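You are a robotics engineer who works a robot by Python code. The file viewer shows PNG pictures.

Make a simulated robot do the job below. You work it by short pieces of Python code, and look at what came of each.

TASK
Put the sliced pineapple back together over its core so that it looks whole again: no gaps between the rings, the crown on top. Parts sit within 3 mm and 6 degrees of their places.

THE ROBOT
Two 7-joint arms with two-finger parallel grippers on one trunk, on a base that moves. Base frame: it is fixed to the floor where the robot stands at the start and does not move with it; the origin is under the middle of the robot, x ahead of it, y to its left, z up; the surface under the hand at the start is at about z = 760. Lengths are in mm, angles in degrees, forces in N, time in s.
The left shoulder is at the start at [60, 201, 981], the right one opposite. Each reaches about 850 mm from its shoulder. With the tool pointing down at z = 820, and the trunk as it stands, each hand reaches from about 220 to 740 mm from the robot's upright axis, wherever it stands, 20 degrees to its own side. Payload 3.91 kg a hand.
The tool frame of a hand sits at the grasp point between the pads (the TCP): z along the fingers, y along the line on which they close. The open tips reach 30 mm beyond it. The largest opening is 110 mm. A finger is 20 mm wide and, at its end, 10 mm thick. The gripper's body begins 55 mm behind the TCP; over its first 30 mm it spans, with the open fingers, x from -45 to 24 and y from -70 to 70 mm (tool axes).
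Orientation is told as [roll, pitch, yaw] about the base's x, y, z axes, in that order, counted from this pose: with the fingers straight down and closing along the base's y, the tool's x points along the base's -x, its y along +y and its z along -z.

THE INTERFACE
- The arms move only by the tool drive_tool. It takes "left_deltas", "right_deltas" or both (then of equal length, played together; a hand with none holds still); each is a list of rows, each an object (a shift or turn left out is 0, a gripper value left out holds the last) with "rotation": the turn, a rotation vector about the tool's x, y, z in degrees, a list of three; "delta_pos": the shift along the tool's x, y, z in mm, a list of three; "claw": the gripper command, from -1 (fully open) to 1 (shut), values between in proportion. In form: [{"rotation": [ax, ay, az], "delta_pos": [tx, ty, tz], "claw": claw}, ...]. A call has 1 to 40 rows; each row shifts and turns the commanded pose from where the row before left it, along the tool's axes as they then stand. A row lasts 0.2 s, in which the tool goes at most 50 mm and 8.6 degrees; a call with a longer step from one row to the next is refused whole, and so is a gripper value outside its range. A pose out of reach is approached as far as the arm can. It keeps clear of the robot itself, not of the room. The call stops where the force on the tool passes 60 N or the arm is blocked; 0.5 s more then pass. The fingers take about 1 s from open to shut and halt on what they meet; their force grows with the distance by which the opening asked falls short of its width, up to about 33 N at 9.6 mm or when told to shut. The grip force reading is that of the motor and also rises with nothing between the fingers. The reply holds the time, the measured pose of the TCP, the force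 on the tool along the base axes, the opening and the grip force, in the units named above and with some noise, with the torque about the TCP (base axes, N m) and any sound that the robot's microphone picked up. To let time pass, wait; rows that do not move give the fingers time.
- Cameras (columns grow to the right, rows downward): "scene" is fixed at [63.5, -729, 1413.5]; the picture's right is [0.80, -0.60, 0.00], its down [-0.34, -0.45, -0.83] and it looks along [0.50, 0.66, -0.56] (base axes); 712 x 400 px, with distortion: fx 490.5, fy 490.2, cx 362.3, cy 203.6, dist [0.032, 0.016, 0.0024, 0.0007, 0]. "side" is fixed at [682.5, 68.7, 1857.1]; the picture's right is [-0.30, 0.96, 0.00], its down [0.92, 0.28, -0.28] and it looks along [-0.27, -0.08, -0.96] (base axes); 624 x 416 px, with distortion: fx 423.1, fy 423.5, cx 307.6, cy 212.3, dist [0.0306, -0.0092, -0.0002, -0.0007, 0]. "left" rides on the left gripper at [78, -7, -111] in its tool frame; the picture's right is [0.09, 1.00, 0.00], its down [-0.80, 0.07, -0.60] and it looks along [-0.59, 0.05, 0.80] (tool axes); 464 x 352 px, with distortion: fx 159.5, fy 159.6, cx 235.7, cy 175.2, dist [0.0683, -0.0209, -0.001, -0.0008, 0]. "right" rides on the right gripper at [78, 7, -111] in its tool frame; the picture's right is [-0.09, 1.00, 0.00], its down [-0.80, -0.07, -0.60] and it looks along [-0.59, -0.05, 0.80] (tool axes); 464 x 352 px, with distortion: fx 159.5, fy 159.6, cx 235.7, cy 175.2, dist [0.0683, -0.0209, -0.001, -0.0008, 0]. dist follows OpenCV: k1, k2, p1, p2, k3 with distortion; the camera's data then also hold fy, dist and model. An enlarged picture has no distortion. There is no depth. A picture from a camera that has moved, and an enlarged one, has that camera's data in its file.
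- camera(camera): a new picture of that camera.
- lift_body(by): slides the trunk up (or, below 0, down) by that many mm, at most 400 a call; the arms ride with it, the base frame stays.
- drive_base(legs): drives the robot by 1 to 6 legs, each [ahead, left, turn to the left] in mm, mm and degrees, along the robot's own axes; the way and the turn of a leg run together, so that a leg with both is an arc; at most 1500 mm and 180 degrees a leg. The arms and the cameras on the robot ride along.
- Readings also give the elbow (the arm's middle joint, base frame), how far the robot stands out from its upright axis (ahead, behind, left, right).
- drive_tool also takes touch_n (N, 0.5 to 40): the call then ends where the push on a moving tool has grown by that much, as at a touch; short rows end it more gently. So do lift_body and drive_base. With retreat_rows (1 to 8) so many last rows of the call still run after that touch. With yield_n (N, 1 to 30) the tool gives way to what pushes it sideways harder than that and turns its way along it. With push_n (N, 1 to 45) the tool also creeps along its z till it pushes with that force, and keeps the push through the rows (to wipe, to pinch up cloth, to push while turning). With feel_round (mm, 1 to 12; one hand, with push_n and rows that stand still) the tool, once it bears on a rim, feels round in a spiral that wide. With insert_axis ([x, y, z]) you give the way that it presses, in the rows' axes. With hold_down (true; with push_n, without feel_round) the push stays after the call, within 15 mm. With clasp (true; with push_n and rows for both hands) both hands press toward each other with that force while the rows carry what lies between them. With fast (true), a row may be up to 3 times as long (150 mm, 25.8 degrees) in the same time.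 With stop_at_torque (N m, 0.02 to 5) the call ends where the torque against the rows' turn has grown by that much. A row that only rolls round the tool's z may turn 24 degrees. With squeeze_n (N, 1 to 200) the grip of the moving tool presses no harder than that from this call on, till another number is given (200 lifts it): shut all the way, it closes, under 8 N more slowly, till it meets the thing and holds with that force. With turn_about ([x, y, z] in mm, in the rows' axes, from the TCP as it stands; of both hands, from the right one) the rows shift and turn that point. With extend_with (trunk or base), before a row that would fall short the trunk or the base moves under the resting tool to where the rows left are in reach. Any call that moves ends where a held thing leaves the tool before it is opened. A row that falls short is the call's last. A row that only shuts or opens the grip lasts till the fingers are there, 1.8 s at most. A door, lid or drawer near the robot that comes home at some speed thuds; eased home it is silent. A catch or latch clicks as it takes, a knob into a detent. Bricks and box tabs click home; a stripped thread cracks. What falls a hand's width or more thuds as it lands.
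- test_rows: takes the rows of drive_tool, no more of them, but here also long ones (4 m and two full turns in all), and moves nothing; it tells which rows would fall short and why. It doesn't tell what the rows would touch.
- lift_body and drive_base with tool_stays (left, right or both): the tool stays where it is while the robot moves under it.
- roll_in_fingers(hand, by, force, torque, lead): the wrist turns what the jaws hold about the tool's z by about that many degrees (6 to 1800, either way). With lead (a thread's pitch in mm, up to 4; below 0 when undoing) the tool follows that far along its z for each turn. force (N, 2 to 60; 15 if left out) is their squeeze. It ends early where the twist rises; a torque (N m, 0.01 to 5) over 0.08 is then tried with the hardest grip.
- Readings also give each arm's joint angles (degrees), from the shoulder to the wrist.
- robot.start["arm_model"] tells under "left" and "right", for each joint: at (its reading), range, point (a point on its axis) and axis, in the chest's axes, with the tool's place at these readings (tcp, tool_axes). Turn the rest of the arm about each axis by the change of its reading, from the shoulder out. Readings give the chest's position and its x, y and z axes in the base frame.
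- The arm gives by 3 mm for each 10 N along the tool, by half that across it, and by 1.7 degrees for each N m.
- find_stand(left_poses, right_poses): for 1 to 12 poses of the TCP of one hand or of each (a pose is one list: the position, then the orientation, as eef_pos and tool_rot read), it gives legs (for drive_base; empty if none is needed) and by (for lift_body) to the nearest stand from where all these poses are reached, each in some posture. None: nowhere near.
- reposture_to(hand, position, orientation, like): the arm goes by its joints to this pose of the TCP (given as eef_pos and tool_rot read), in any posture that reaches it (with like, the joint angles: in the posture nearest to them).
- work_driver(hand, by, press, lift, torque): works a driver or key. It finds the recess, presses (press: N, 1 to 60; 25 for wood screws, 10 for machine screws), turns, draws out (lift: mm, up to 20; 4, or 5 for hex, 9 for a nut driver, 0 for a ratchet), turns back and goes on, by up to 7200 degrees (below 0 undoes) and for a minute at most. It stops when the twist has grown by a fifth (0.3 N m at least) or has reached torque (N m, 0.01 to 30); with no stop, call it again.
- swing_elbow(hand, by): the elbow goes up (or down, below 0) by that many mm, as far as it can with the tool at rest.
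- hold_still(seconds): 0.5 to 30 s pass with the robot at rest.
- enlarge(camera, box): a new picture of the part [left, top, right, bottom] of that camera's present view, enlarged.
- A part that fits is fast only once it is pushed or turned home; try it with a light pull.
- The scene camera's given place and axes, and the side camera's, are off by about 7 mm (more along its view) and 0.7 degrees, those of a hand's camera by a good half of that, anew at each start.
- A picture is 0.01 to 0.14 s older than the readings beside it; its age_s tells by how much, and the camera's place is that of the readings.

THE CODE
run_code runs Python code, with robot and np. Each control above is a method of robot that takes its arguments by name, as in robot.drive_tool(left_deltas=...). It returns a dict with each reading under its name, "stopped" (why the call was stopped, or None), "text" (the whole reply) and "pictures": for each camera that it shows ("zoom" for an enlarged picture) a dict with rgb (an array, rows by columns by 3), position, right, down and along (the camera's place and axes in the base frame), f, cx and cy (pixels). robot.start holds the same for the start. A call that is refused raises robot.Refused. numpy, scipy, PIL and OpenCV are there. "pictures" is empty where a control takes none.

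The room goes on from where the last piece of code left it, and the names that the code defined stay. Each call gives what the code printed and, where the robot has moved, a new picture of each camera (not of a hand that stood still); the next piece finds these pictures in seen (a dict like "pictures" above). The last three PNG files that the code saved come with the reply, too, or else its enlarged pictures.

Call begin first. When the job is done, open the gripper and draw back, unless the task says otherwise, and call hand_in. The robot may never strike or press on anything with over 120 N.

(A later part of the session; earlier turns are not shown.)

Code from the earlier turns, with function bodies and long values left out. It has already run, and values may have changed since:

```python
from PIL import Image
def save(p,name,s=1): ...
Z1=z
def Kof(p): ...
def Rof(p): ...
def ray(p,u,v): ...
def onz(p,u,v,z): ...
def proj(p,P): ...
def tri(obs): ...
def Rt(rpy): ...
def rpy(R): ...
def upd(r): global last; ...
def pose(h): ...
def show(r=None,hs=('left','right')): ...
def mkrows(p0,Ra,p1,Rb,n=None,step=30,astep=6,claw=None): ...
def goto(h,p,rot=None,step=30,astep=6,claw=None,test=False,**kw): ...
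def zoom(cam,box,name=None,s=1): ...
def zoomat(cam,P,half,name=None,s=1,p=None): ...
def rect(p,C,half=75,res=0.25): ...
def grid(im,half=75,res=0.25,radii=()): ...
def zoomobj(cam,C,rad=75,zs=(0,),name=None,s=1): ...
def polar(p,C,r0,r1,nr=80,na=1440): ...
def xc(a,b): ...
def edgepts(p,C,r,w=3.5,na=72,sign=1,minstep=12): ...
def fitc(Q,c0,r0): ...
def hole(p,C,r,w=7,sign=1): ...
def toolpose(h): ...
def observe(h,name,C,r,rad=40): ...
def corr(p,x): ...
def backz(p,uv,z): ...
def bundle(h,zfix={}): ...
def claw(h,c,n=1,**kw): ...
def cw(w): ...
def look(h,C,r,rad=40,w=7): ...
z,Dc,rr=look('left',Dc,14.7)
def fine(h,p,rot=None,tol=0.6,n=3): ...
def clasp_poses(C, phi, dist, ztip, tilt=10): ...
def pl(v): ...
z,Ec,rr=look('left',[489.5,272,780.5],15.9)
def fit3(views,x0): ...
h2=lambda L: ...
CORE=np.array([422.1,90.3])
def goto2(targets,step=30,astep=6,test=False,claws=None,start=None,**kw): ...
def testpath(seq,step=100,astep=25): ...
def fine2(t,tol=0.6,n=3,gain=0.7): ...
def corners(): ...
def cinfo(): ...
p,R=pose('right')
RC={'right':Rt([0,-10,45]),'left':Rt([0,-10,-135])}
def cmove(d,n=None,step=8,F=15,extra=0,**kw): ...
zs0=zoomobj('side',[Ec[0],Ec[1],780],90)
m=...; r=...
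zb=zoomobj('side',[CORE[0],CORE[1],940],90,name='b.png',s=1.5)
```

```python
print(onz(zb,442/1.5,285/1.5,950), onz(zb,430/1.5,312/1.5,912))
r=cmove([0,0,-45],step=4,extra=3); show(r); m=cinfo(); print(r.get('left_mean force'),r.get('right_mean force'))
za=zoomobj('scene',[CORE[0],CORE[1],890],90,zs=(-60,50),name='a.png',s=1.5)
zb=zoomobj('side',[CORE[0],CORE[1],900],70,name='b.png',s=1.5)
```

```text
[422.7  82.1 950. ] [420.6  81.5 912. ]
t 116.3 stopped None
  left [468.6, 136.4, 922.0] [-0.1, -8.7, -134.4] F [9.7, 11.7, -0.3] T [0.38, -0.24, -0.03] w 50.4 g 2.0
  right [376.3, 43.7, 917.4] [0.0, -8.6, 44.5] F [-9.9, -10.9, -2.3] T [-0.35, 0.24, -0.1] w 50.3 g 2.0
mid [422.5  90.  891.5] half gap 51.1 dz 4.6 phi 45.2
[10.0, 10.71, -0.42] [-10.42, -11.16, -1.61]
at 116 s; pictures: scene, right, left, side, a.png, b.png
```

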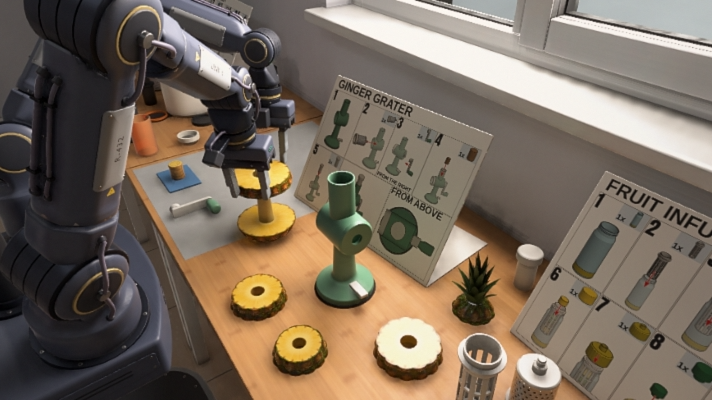

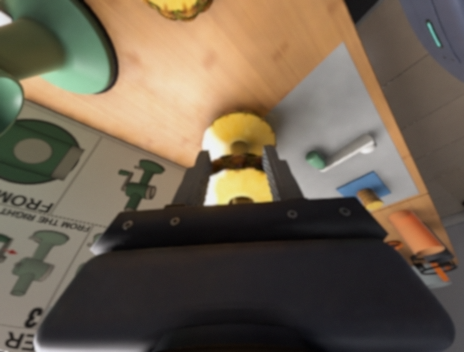

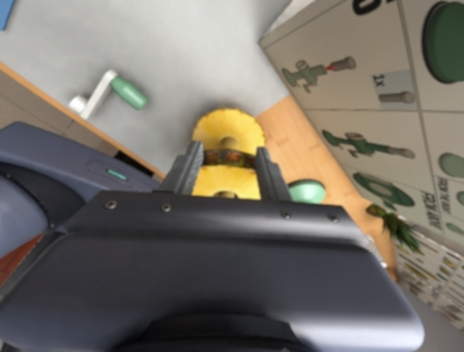

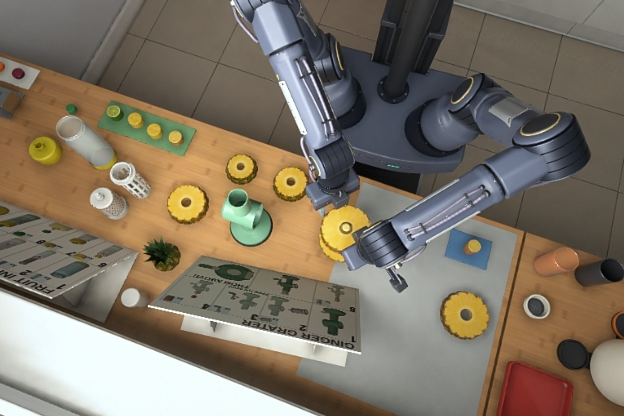

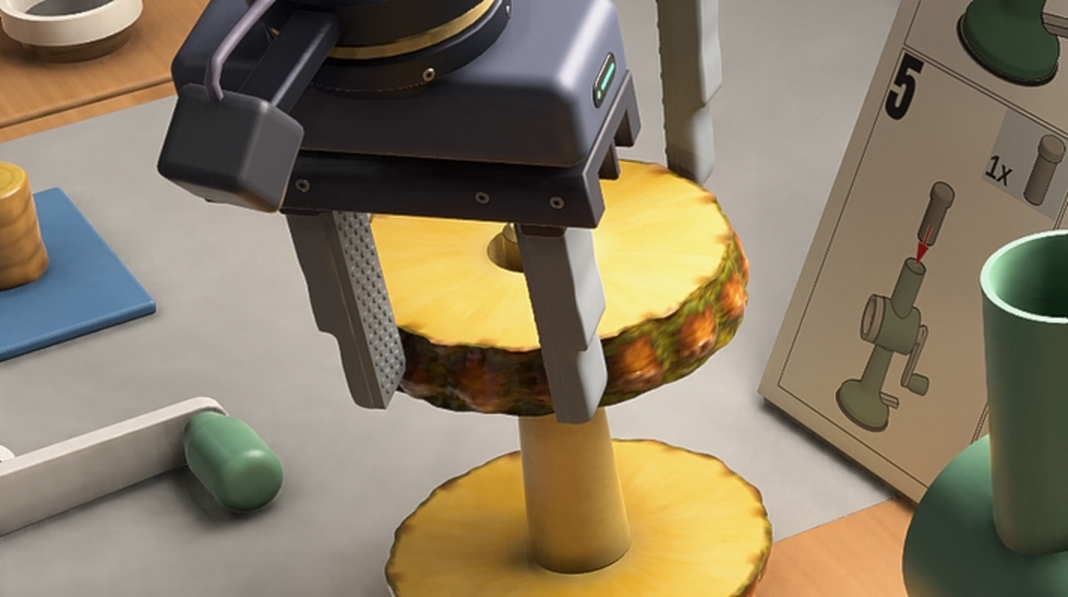

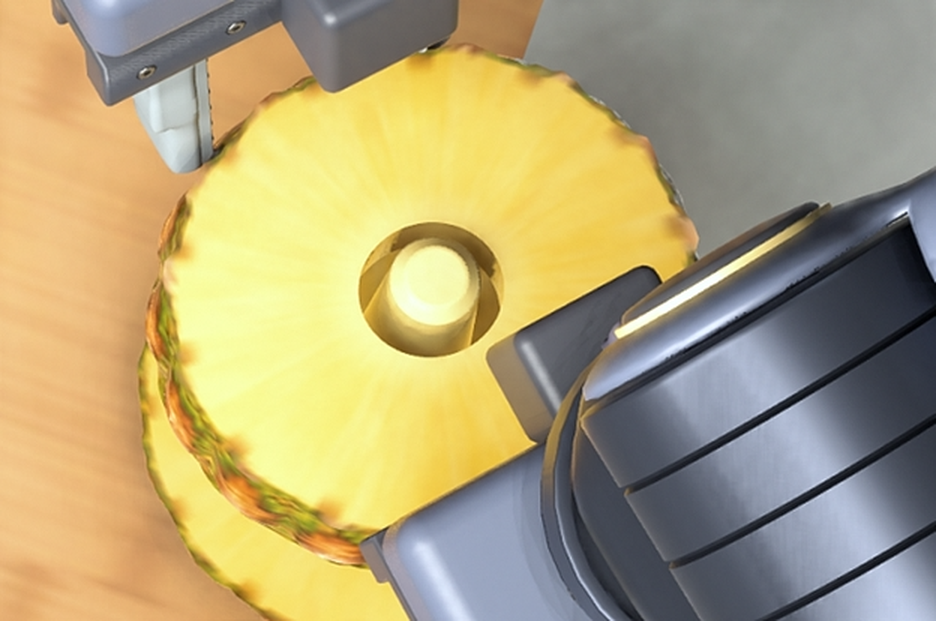

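```python
def fsum(r): 
    a=np.array(r.get('left_mean force') or r['left_wrist_force']); b=np.array(r.get('right_mean force') or r['right_wrist_force']); return a+b
r=cmove([0,0,-76],step=5,extra=3); m=cinfo(); print(r['stopped'],fsum(r))
for i in range(12):
    r=cmove([0,0,-2],n=1,extra=3); m=cinfo(); f=fsum(r); print(r['stopped'],f)
    if f[2]>0 or r['stopped'] or m[2]<797: break
za=zoomobj('scene',[CORE[0],CORE[1],810],80,zs=(-40,50),name='a.png',s=1.5)
```

```text
mid [421.7  90.  815.6] half gap 51.6 dz 4.0 phi 44.0
None [-0.1 -0.3 -2.5]
mid [421.8  90.3 813.2] half gap 51.6 dz 5.4 phi 45.2
None [-0.2 -0.3 -2.3]
mid [422.6  89.9 811.8] half gap 51.3 dz 5.5 phi 45.0
None [ 0.3 -0.1 -2.4]
mid [420.9  90.7 809.9] half gap 51.1 dz 5.2 phi 44.7
None [ 0.3  0.1 -2.4]
mid [421.5  90.3 807.5] half gap 51.0 dz 4.9 phi 45.6
None [ 0.1 -0.2 -1.7]
mid [422.5  90.4 805.7] half gap 51.0 dz 3.6 phi 44.8
None [-0.6 -0.6 -1.5]
mid [421.8  90.3 803.2] half gap 51.6 dz 4.5 phi 45.4
None [-0.  -0.5 -1.4]
mid [422.3  90.2 801.9] half gap 51.2 dz 3.5 phi 44.9
None [-0.2 -0.2  0.8]
at 128 s; pictures: scene, right, left, side, a.png
```

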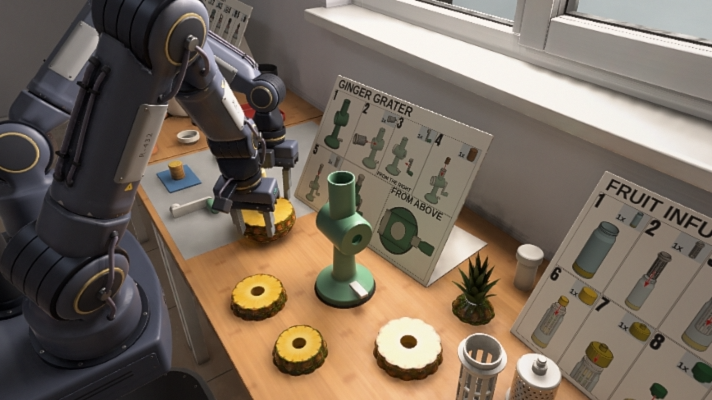

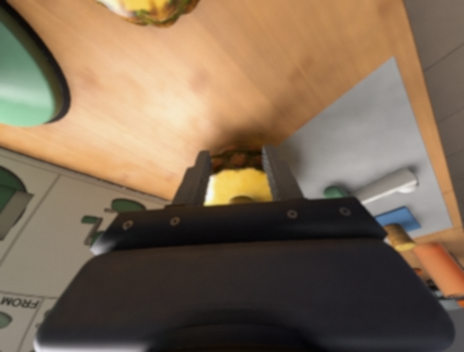

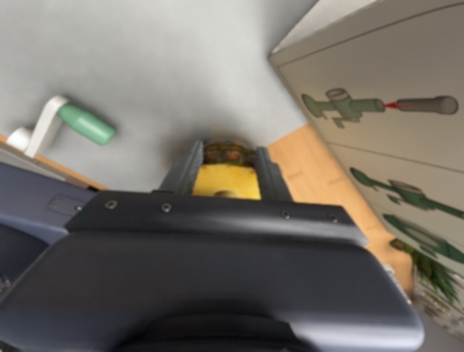

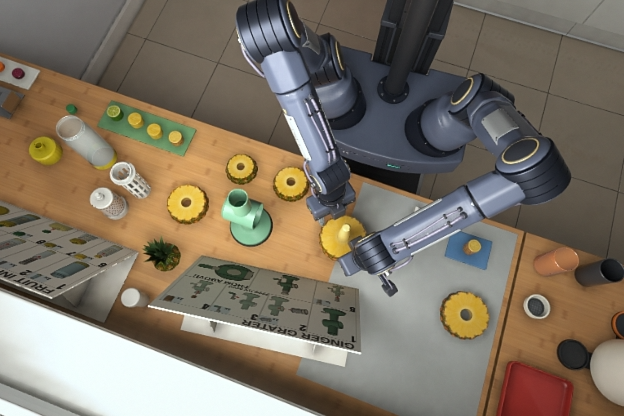

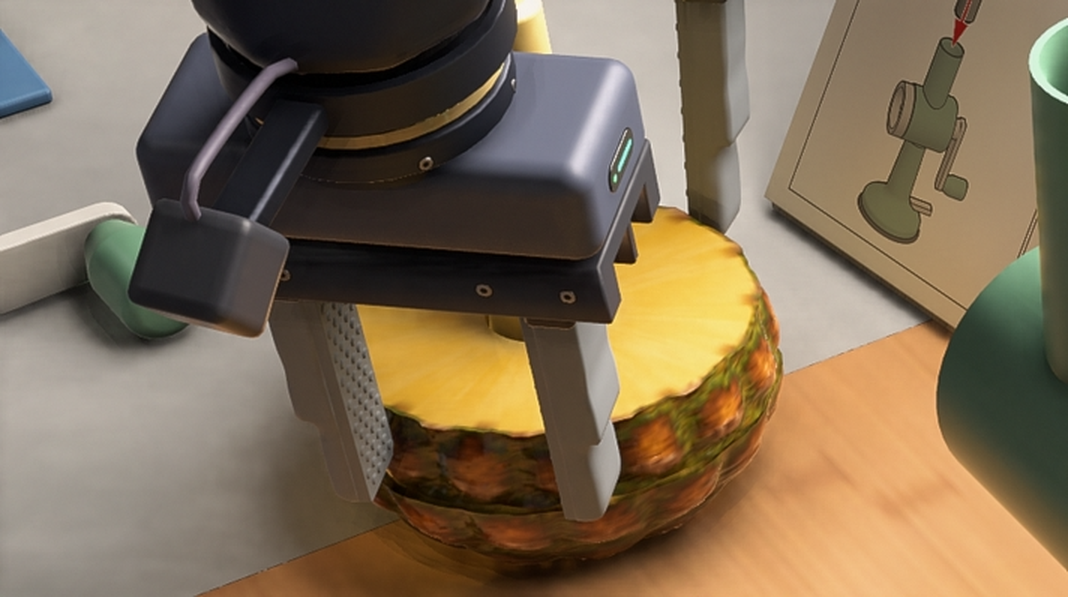

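```python
U=np.array([np.cos(np.pi/4),np.sin(np.pi/4),0])
def apart(d,dz=0,n=8):
    rows={h+'_deltas':[{'delta_pos':[float(x) for x in RC[h].T@(s*U*d+[0,0,dz])/n]}]*n for h,s in (('left',1),('right',-1))}
    return upd(robot.drive_tool(**rows))
r=apart(8,0,6); show(r); cinfo()
r=apart(14,3,4); show(r); cinfo()
r=goto2(clasp_poses(CORE,45,80,950),step=20); show(r)
r=goto2({'left':(np.array([500,330,980.]),Rt([0,-10,-135])),'right':(np.array([330,-10,1060.]),Rt([0,0,0]))}); show(r)
za=zoomobj('scene',[CORE[0],CORE[1],810],80,zs=(-40,90),name='a.png',s=1.5)
zb=zoomobj('side',[CORE[0],CORE[1],810],80,name='b.png',s=1.5)
```

```text
t 129.5 stopped None
  left [470.5, 138.4, 832.2] [0.1, -9.9, -134.9] F [0.9, 2.1, 1.4] T [0.03, 0.0, -0.01] w 50.1 g 0.6
  right [373.0, 42.2, 829.0] [0.0, -10.0, 44.8] F [-1.6, -0.8, 0.9] T [-0.03, 0.06, -0.03] w 49.9 g 0.8
mid [421.8  90.3 802.8] half gap 53.5 dz 3.2 phi 44.5
t 131.4 stopped None
  left [479.5, 147.4, 834.8] [0.1, -10.0, -134.9] F [0.9, 1.1, -0.4] T [0.04, -0.01, 0.0] w 49.9 g 0.1
  right [364.1, 34.8, 830.7] [0.0, -10.1, 44.8] F [-1.4, -0.5, -0.3] T [0.0, -0.01, 0.03] w 50.0 g 0.1
mid [421.9  91.1 805. ] half gap 65.6 dz 4.1 phi 44.1
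t 134.1 stopped None
  left [487.9, 158.4, 976.7] [0.1, -10.0, -134.9] F [0.0, -1.0, 0.4] T [-0.01, 0.01, -0.02] w 49.9 g 0.1
  right [354.3, 22.0, 976.1] [0.0, -10.1, 44.8] F [0.4, -0.2, -0.3] T [-0.04, 0.0, -0.01] w 50.0 g 0.0
t 136.9 stopped None
  left [499.4, 328.3, 979.6] [0.1, -10.0, -134.9] F [0.8, 0.9, 0.1] T [-0.03, 0.01, 0.03] w 49.9 g 0.1
  right [331.2, -9.8, 1063.0] [0.0, 0.1, 0.0] F [-0.6, 0.6, -0.5] T [0.01, 0.0, -0.04] w 50.0 g 0.0
at 137 s; pictures: scene, right, left, side, a.png, b.png
```

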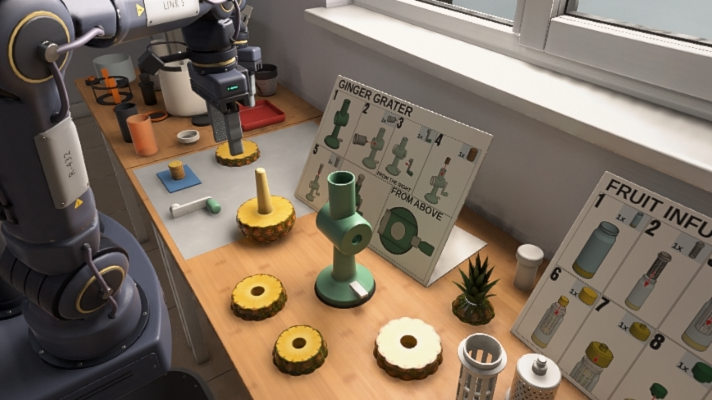

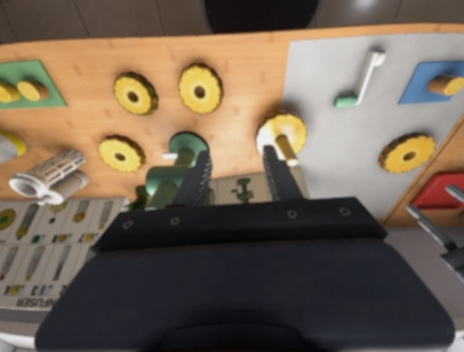

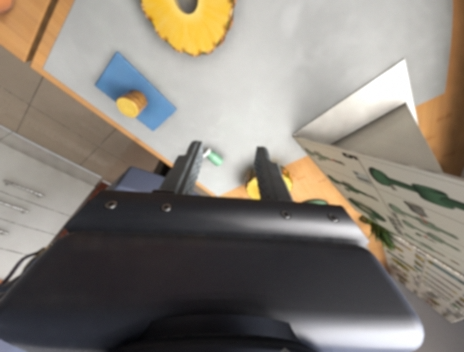

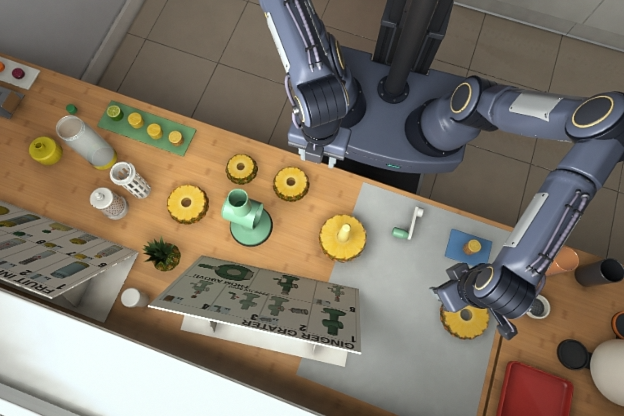

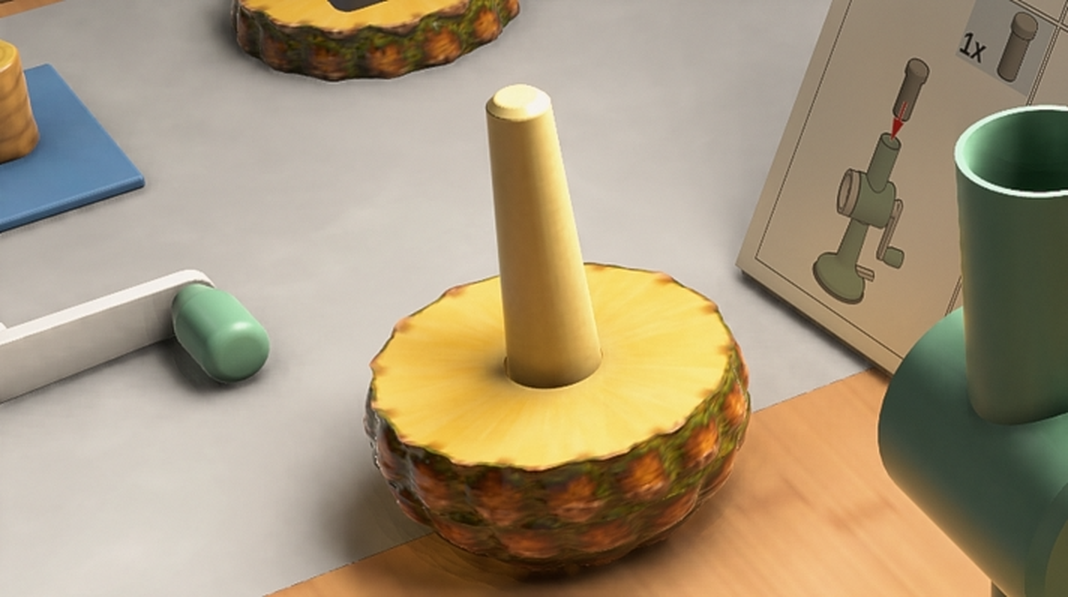

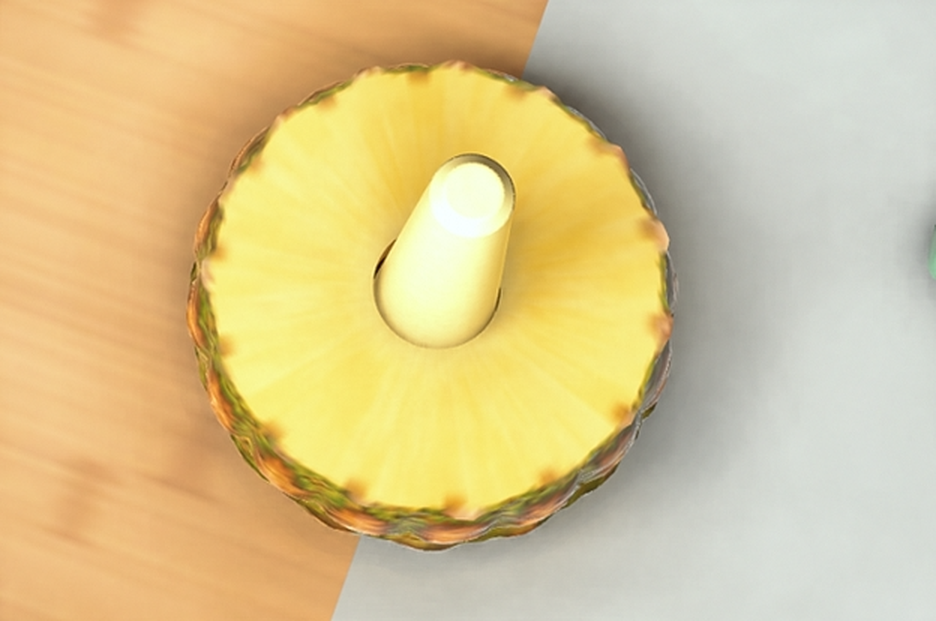

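```python
r=goto('left',[510,440,900],[0,0,0],astep=8,claw=cw(60)); toolpose('left')
z,Dc,rr=look('left',Dc,14.7)
G=Dc+[0,34.6,0]
r=goto('left',[G[0],G[1],830],[0,0,0]); fine('left',[G[0],G[1],830],[0,0,0]); show(None,['left'])
z,Dc2,rr=look('left',Dc,14.7,rad=75); save(z,'a.png',2)
```

```text
c [516.3 437.2 780.5] r 14.70 n 72
t 145.2 stopped None
  left [516.5, 470.8, 828.4] [0.0, 0.1, -0.1] F [0.6, 0.4, 0.4] T [0.02, -0.01, -0.05] w 60.1 g 0.0
c [517.2 438.  780.5] r 14.60 n 59
at 145 s; pictures: scene, left, side, a.png
```

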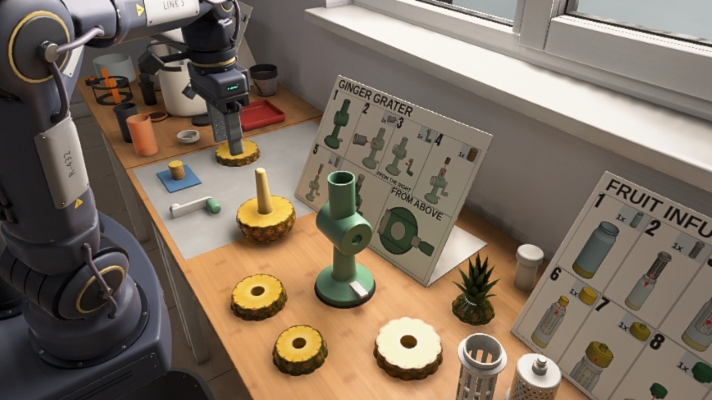

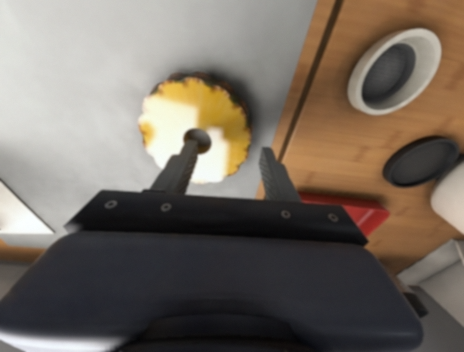

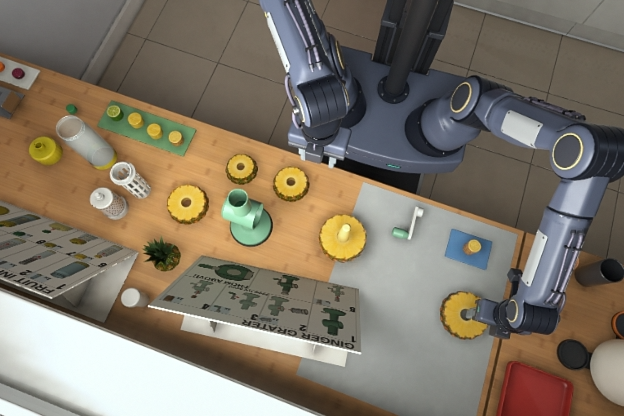

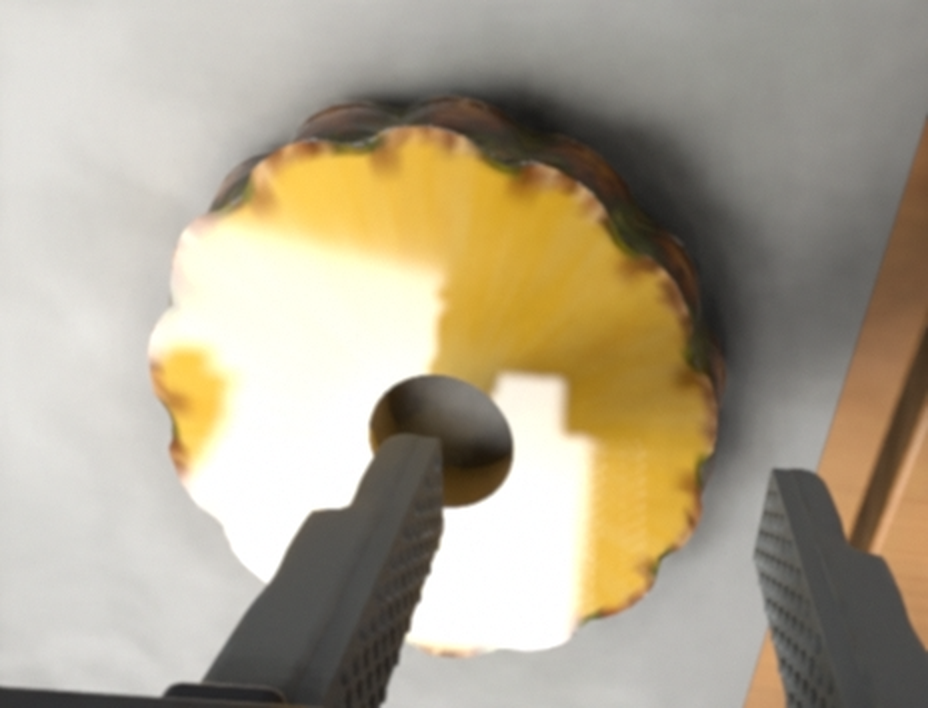

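```python
G=np.array([517.0,437.7+34.6,795])
r=goto('left',G,[0,0,0],step=4,touch_n=4); show(r,['left'])
if not r['stopped']:
    r=claw('left',1,squeeze_n=22); r=upd(robot.hold_still(seconds=0.6)); show(r,['left'])
    r=goto('left',G+[0,0,25],[0,0,0],step=5); r=upd(robot.hold_still(seconds=0.6)); show(r,['left'])
    zoomobj('left',[517,438,800],80,name='a.png',s=2)
    if 35<r['left_gripper_width']<52 and r['left_wrist_force'][2]<-1:
        r=goto('left',[489,306,822],[0,0,0],step=20); show(r,['left'])
        r=goto('left',[489,306,803],[0,0,0],step=8); show(r,['left'])
        r=goto('left',[489,306,789],[0,0,0],step=1.5,touch_n=3); show(r,['left'])
        r=upd(robot.hold_still(seconds=0.6)); show(r,['left'])
```

```text
t 147.4 stopped None
  left [515.8, 473.8, 795.9] [0.0, 0.2, -0.1] F [-0.1, 0.1, -0.2] T [-0.01, -0.02, 0.01] w 60.1 g 0.0
t 149.5 stopped None
  left [515.8, 473.5, 796.3] [0.1, 0.0, -0.1] F [0.0, -0.1, 1.7] T [0.1, 0.0, -0.01] w 42.8 g 17.1
t 151.6 stopped None
  left [517.9, 471.9, 818.7] [0.2, 0.0, -0.1] F [0.3, 0.0, -1.8] T [0.07, -0.03, 0.0] w 42.4 g 18.8
t 154.0 stopped None
  left [488.6, 305.6, 827.6] [-0.3, -0.1, 0.5] F [-0.6, -0.8, -2.3] T [0.07, 0.0, 0.01] w 42.4 g 19.1
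t 155.2 stopped None
  left [489.1, 305.6, 799.7] [-0.3, -0.1, 0.2] F [0.3, -0.2, -1.4] T [0.06, 0.01, -0.02] w 42.4 g 18.4
t 156.8 stopped stopped in row 6 (left hand): the force on the tool changed by as much as was asked; the commanded pose now lies on the row's line, as far along as the tool got
  left [489.3, 306.4, 795.0] [0.2, 0.0, -0.1] F [0.6, -0.5, -1.9] T [0.07, 0.01, -0.02] w 42.6 g 18.3
t 157.4 stopped None
  left [489.3, 306.5, 795.0] [0.1, 0.0, -0.1] F [0.2, 0.9, -1.4] T [0.07, -0.03, 0.02] w 42.6 g 18.5
at 157 s; pictures: scene, left, side, a.png
```

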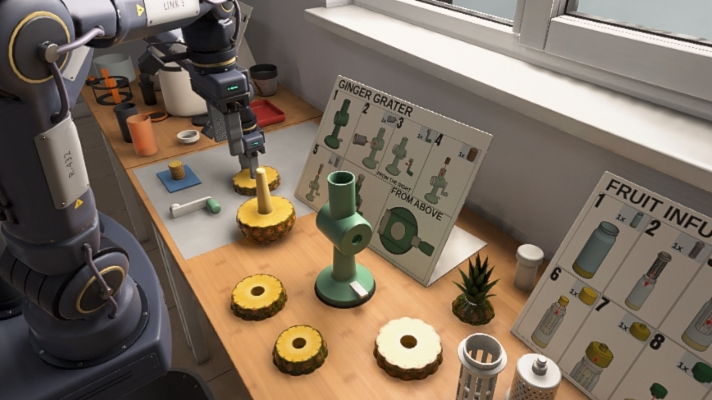

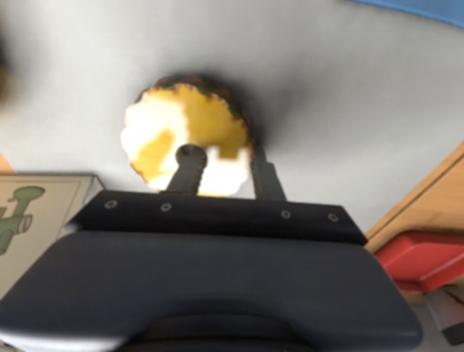

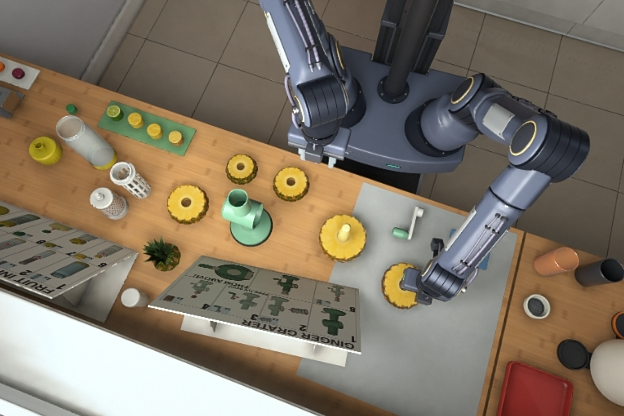

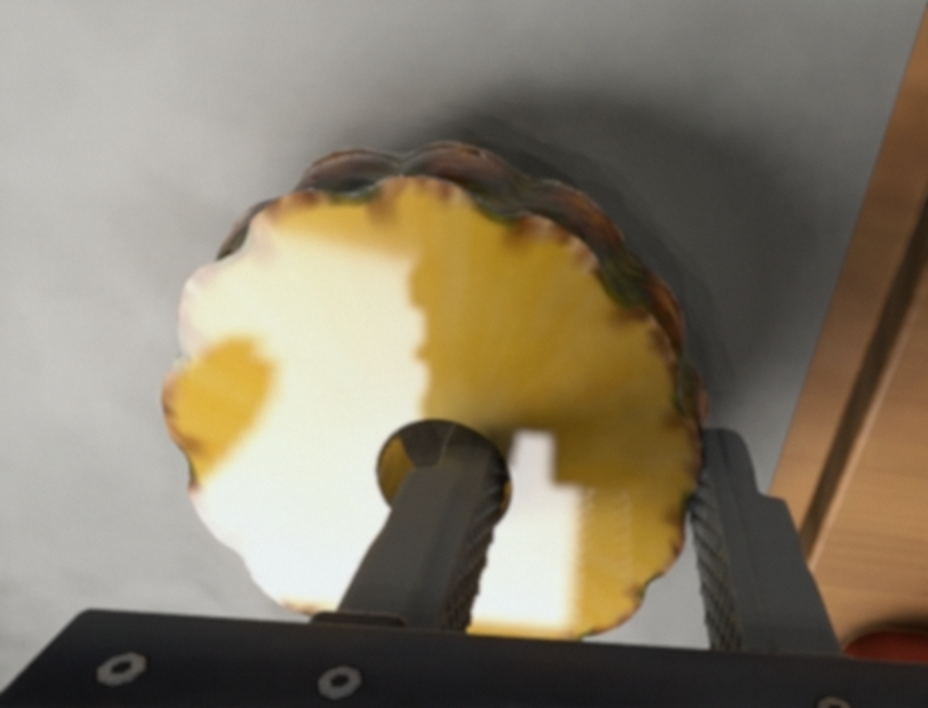

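```python
r=goto('left',pose('left')[0]+[0,0,-1.0],[0,0,0])
r=claw('left',cw(58)); r=upd(robot.hold_still(seconds=0.5)); show(r,['left'])
r=goto('left',[489.3,306.5,830],[0,0,0],step=6); show(r,['left'])
r=goto('left',[500,280,900],[0,0,0]); toolpose('left')
z,Dc,rr=look('left',[489,272,780.5],14.7)
def coretip():
    z=zoomobj('side',[422,82,912],30); c,rr,Q=hole(z,[420.5,81.5,908],9.7,w=3,sign=-1); return z,c,rr,len(Q)
zt,c,rr,n=coretip(); print('side tip',c,rr,n)
zt2=zoomobj('scene',[422,90,912],30); print('scene tip (start was)',proj(zt2,onz(Z1,294,123,911)))
save(zt2,'a.png')
r=goto('left',*clasp_poses(Dc,45,80,900)['left'],astep=8,claw=cw(50))
r=goto('right',*clasp_poses(Dc,45,80,950)['right'],claw=cw(50))
r=goto2(clasp_poses(Dc,45,68,900),step=20)
r=goto2(clasp_poses(Dc,45,68,800),step=15); show(r)
zoomobj('side',[Dc[0],Dc[1],780],130,name='b.png',s=1.5)
```

```text
t 159.0 stopped None
  left [488.6, 307.3, 795.0] [0.1, 0.1, -0.1] F [0.4, 0.0, 0.2] T [0.01, 0.01, 0.0] w 57.8 g 0.1
t 160.6 stopped None
  left [489.9, 306.8, 831.1] [0.1, 0.1, -0.1] F [0.2, 0.5, 0.1] T [0.0, 0.01, 0.01] w 57.8 g 0.1
c [490.8 273.8 780.5] r 14.61 n 72
side tip [423.8  81.5 908. ] 9.841612961843245 29
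scene tip (start was) [[354.9 231.8]]
t 173.4 stopped None
  left [550.4, 332.0, 826.8] [-0.1, -9.9, -135.0] F [-0.4, 0.3, 1.1] T [0.0, -0.01, 0.01] w 50.6 g 0.2
  right [431.6, 214.8, 824.5] [0.0, -10.2, 44.9] F [-0.4, 0.2, 0.3] T [0.03, -0.03, -0.02] w 50.0 g 0.1
at 173 s; pictures: scene, right, left, side, a.png, b.png
```

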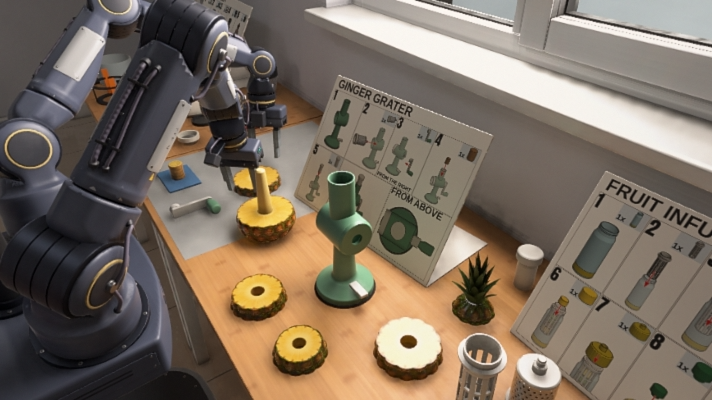

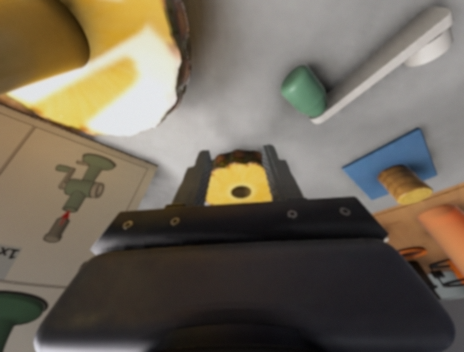

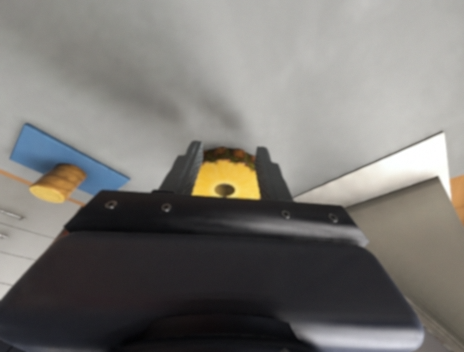

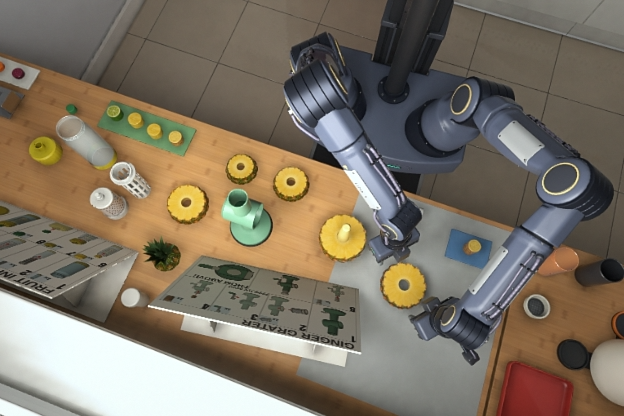

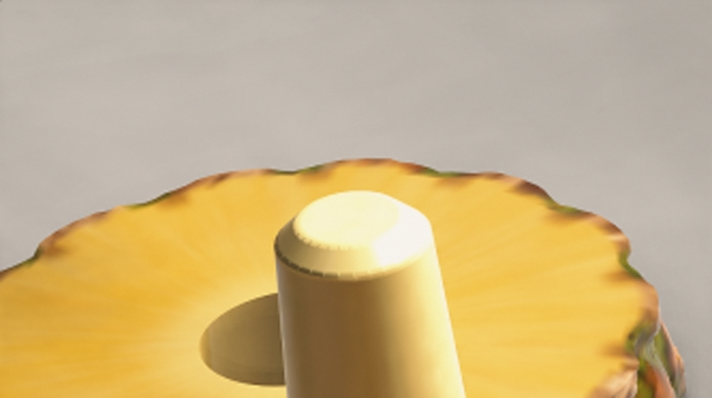

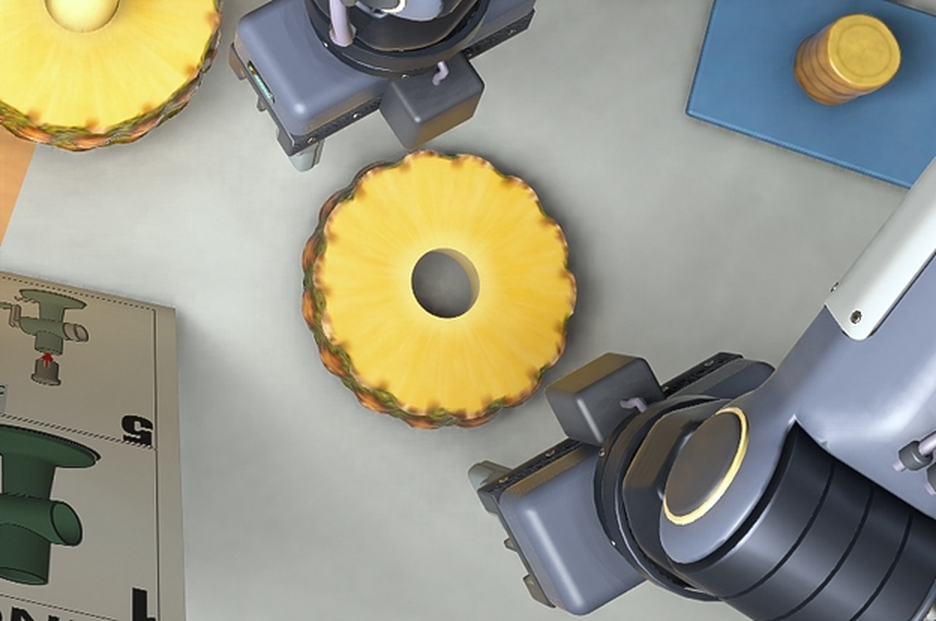

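```python
r=goto2(clasp_poses(Dc,45,64,773),step=5,touch_n=5); show(r)
fine2(clasp_poses(Dc,45,57.5,769.0)); show(); cinfo()
r=cmove([0,0,0],n=8); show(r); m0=cinfo()
r=cmove([0,0,15],step=3,extra=3); show(r); cinfo(); print(fsum(r))
zoomobj('scene',[Dc[0],Dc[1],780],90,zs=(-20,50),name='a.png',s=1.5)
zoomobj('side',[Dc[0],Dc[1],780],90,name='b.png',s=1.5)
```

```text
t 175.1 stopped None
  left [545.9, 330.7, 799.8] [-0.1, -9.8, -135.0] F [0.0, -0.3, -0.1] T [0.02, 0.04, 0.0] w 50.6 g 0.0
  right [434.0, 219.7, 802.9] [0.1, -10.1, 44.9] F [-0.4, -0.3, -0.4] T [-0.02, 0.01, -0.04] w 50.0 g 0.1
t 178.9 stopped None
  left [541.2, 325.6, 797.7] [0.0, -10.0, -135.1] F [0.5, -0.7, -0.5] T [-0.03, 0.02, 0.02] w 50.6 g 0.0
  right [439.5, 222.0, 797.9] [-0.4, -10.3, 45.2] F [0.2, 0.0, -0.5] T [-0.02, 0.02, 0.02] w 50.0 g 0.0
mid [490.4 273.8 770. ] half gap 57.5 dz -0.3 phi 45.8
t 180.6 stopped None
  left [534.7, 318.6, 799.8] [0.2, -8.7, -134.6] F [8.8, 10.7, 1.4] T [0.26, -0.2, -0.03] w 50.5 g 0.6
  right [446.9, 229.8, 797.5] [-0.2, -9.1, 45.2] F [-9.2, -10.3, 4.0] T [-0.25, 0.25, -0.06] w 50.0 g 1.0
mid [491.  274.2 770.6] half gap 47.9 dz 2.2 phi 45.3
t 182.4 stopped None
  left [532.9, 317.5, 813.5] [0.0, -8.5, -134.5] F [10.0, 11.5, -0.1] T [0.35, -0.21, 0.0] w 51.0 g 1.5
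  right [447.4, 230.4, 809.0] [-0.5, -8.7, 45.3] F [-9.7, -11.5, -2.0] T [-0.34, 0.25, -0.11] w 50.2 g 2.2
mid [490.3 273.9 783.1] half gap 46.7 dz 4.4 phi 45.7
[ 0.1 -0.3 -1.4]
at 182 s; pictures: scene, right, left, side, a.png, b.png
```

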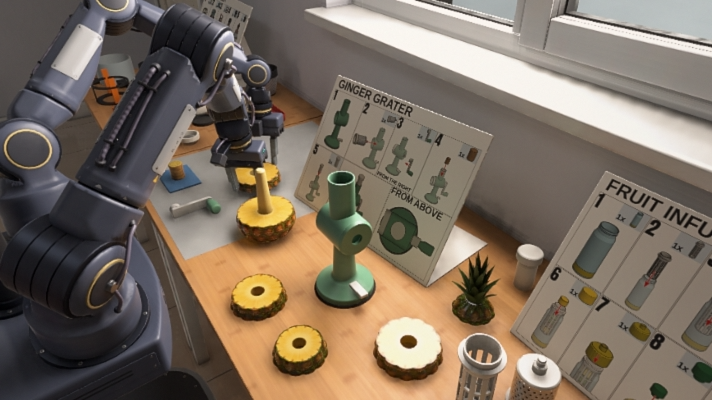

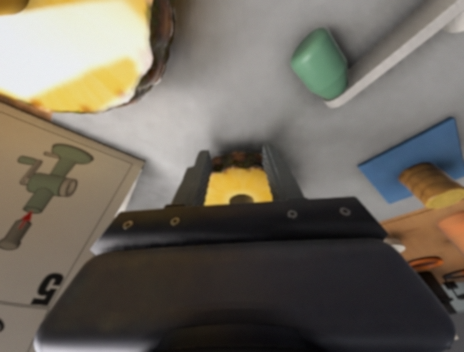

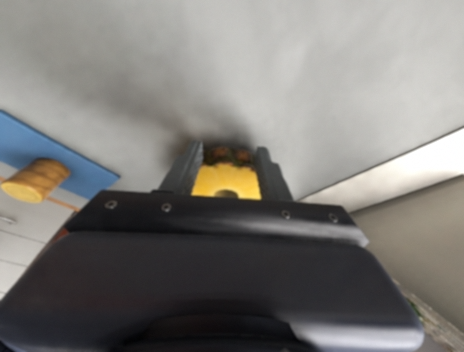

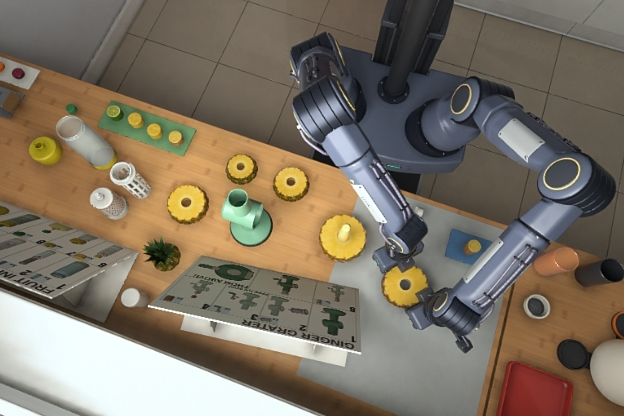

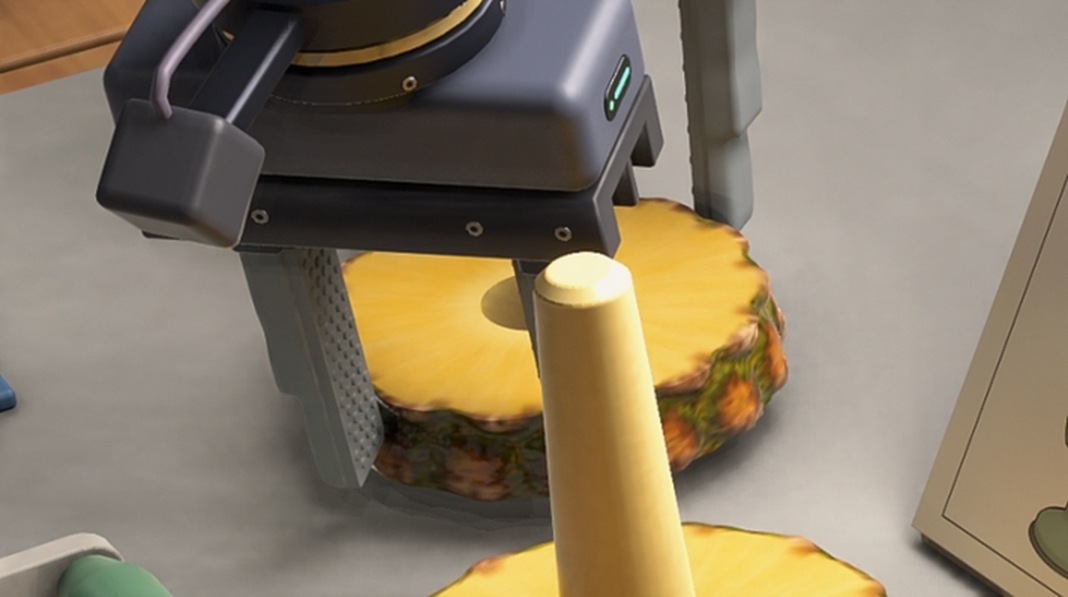

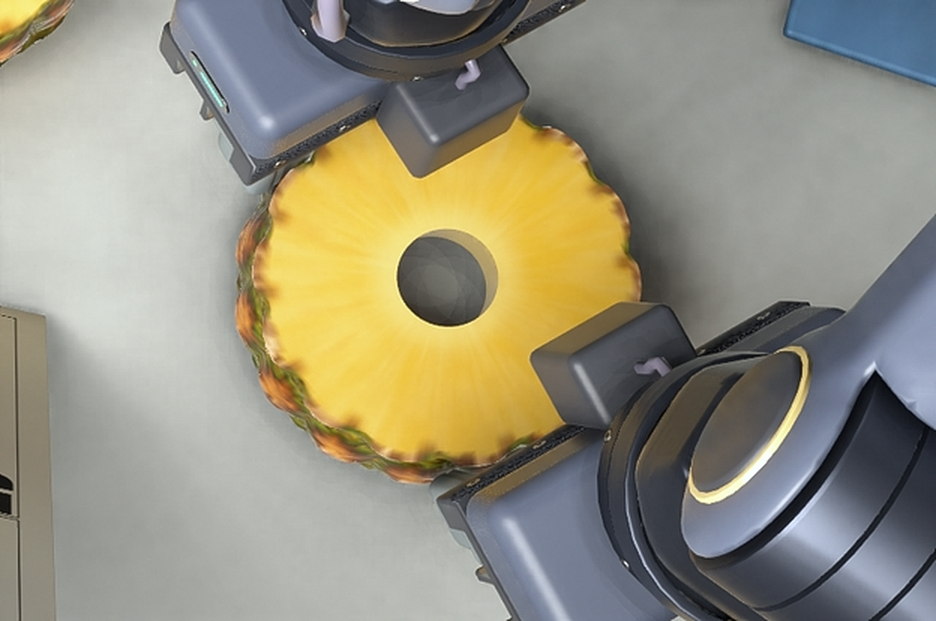

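```python
def sidehole(C,r):
    z=zoomobj('side',C,30); c,rr,Q=hole(z,C,r); return c,rr
a=sidehole([490,263.5,795],14.6)[0]; m1=cinfo()
r=cmove([0,0,0],n=15); m2=cinfo(); b=sidehole([490,263.5,795],14.6)[0]; print('hole shift',b-a,'hand shift',m2-m1,fsum(r))
r=cmove([0,0,155],step=8,extra=2); show(r); m=cinfo(); print(fsum(r))
if not r['stopped'] and r['left_wrist_force'][0]>6:
    r=cmove([CORE[0]+0.8-m[0],CORE[1]+0.5-m[1],0],step=8,extra=3); show(r); m=cinfo(); print(fsum(r))
za=zoomobj('scene',[CORE[0],CORE[1],930],90,zs=(-60,50),name='a.png',s=1.5)
zb=zoomobj('side',[CORE[0],CORE[1],940],70,name='b.png',s=1.5)
```

```text
mid [490.3 273.9 783.1] half gap 46.7 dz 4.4 phi 45.7
mid [490.3 273.9 783.1] half gap 46.6 dz 4.4 phi 45.6
hole shift [ 0. -0.  0.] hand shift [-0.  0. -0.] [-0.2 -0.1 -2.2]
t 190.5 stopped None
  left [516.0, 300.2, 967.0] [0.2, -9.8, -135.0] F [0.3, -0.1, -0.3] T [0.05, 0.01, -0.02] w 50.6 g 0.1
  right [463.7, 246.0, 967.5] [-0.1, -10.2, 45.3] F [0.4, -0.1, -0.2] T [-0.02, -0.02, 0.01] w 49.8 g 0.1
mid [489.9 273.1 939.4] half gap 22.6 dz -0.6 phi 46.5
[ 0.1 -0.4 -0.3]
at 191 s; pictures: scene, right, left, side, a.png, b.png
```

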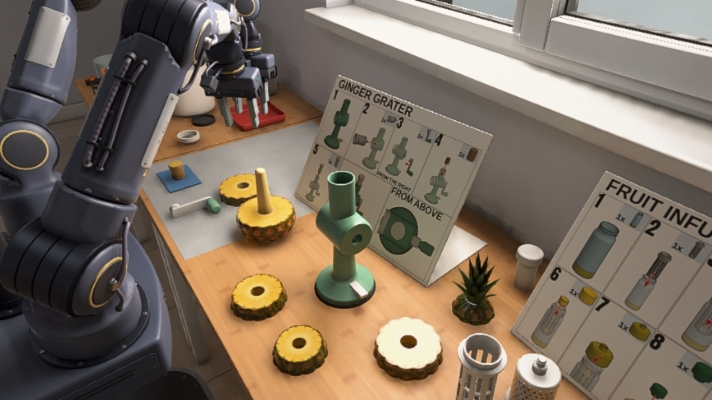

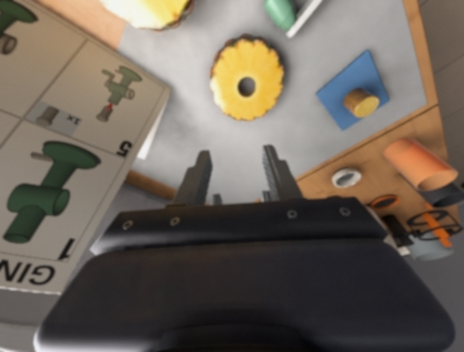

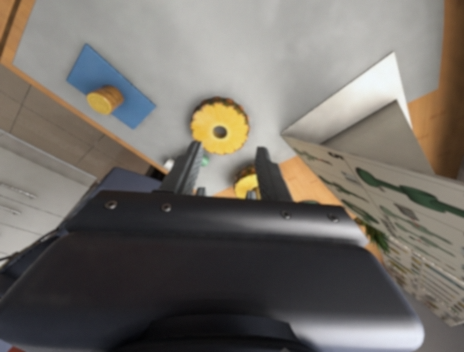

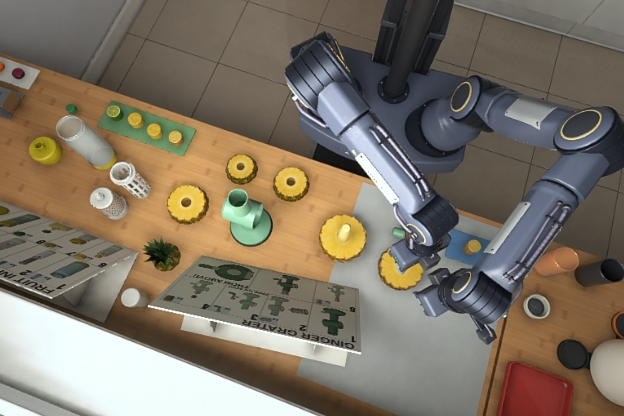

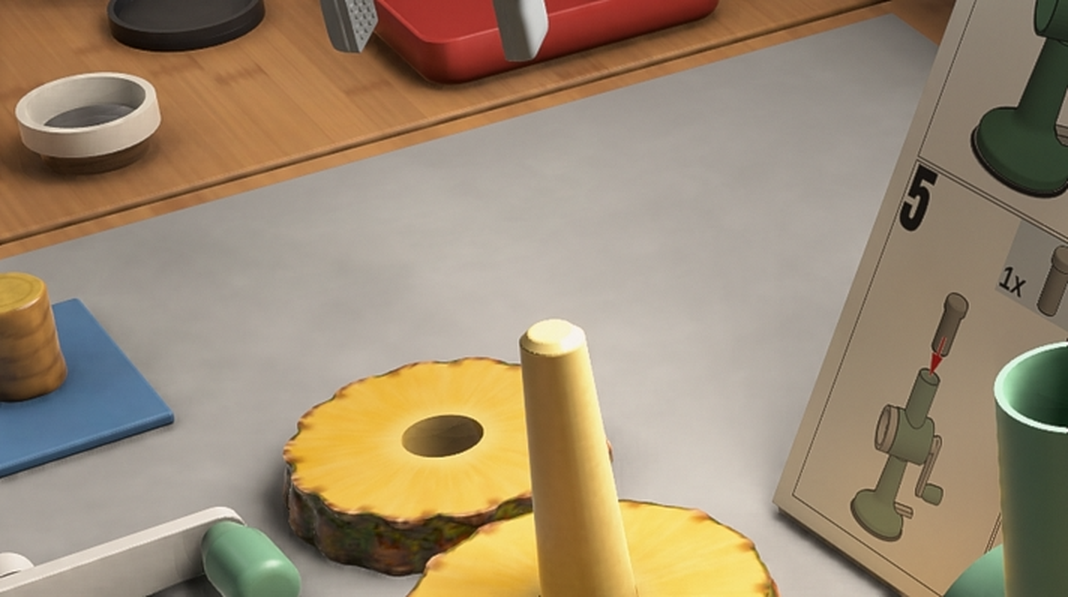

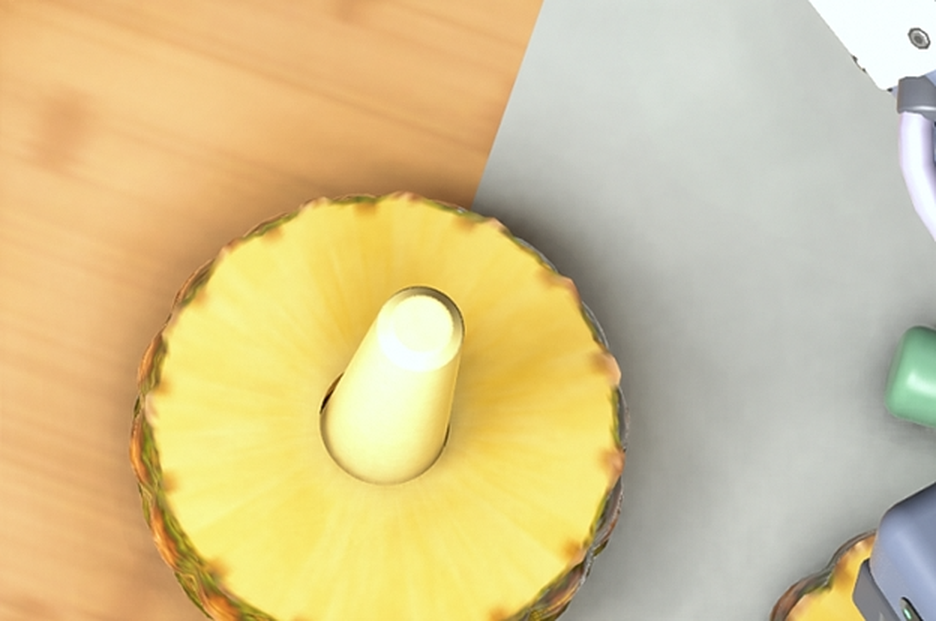

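```python
print([l for l in r['text'].split('\n') if not l.startswith(('left','right','chest','robot','trunk','stands'))])
r=apart(45,0,5); show(r)
r=goto2({'left':(np.array([520,330,980.]),Rt([0,-10,-135])),'right':(np.array([330,-10,1060.]),Rt([0,0,0]))}); show(r)
r=goto('left',[480,270,960],[0,0,0],astep=8,claw=-1); r=goto('left',[470,270,900],[0,0,0]); toolpose('left')
z,Dc,rr=look('left',[448,255,780.5],14.7,rad=75,w=12)
Image.fromarray(grid(rect(z,Dc),radii=(rr,55.5))).save('a.png')
zs=zoom('side',[310,190,500,330],'b.png',1.5)
```

```text
['time_s: 190.5', 'heard: thud']
t 192.7 stopped None
  left [547.0, 331.9, 969.0] [0.1, -9.8, -134.9] F [0.7, 0.4, 0.0] T [0.01, 0.0, -0.02] w 50.6 g 0.1
  right [431.3, 213.8, 966.5] [-0.1, -10.2, 45.3] F [0.2, 0.8, 0.3] T [-0.01, 0.01, 0.01] w 49.8 g 0.1
t 195.6 stopped None
  left [521.0, 331.4, 978.3] [0.1, -9.8, -134.9] F [0.0, -0.2, -0.6] T [0.02, -0.01, -0.01] w 50.6 g 0.1
  right [329.4, -8.2, 1059.4] [-0.1, -0.1, 0.2] F [0.9, 0.6, 0.1] T [-0.02, 0.01, -0.02] w 49.8 g 0.1
c [448.3 256.5 780.5] r 14.72 n 72
at 201 s; pictures: scene, right, left, side, a.png, b.png
```

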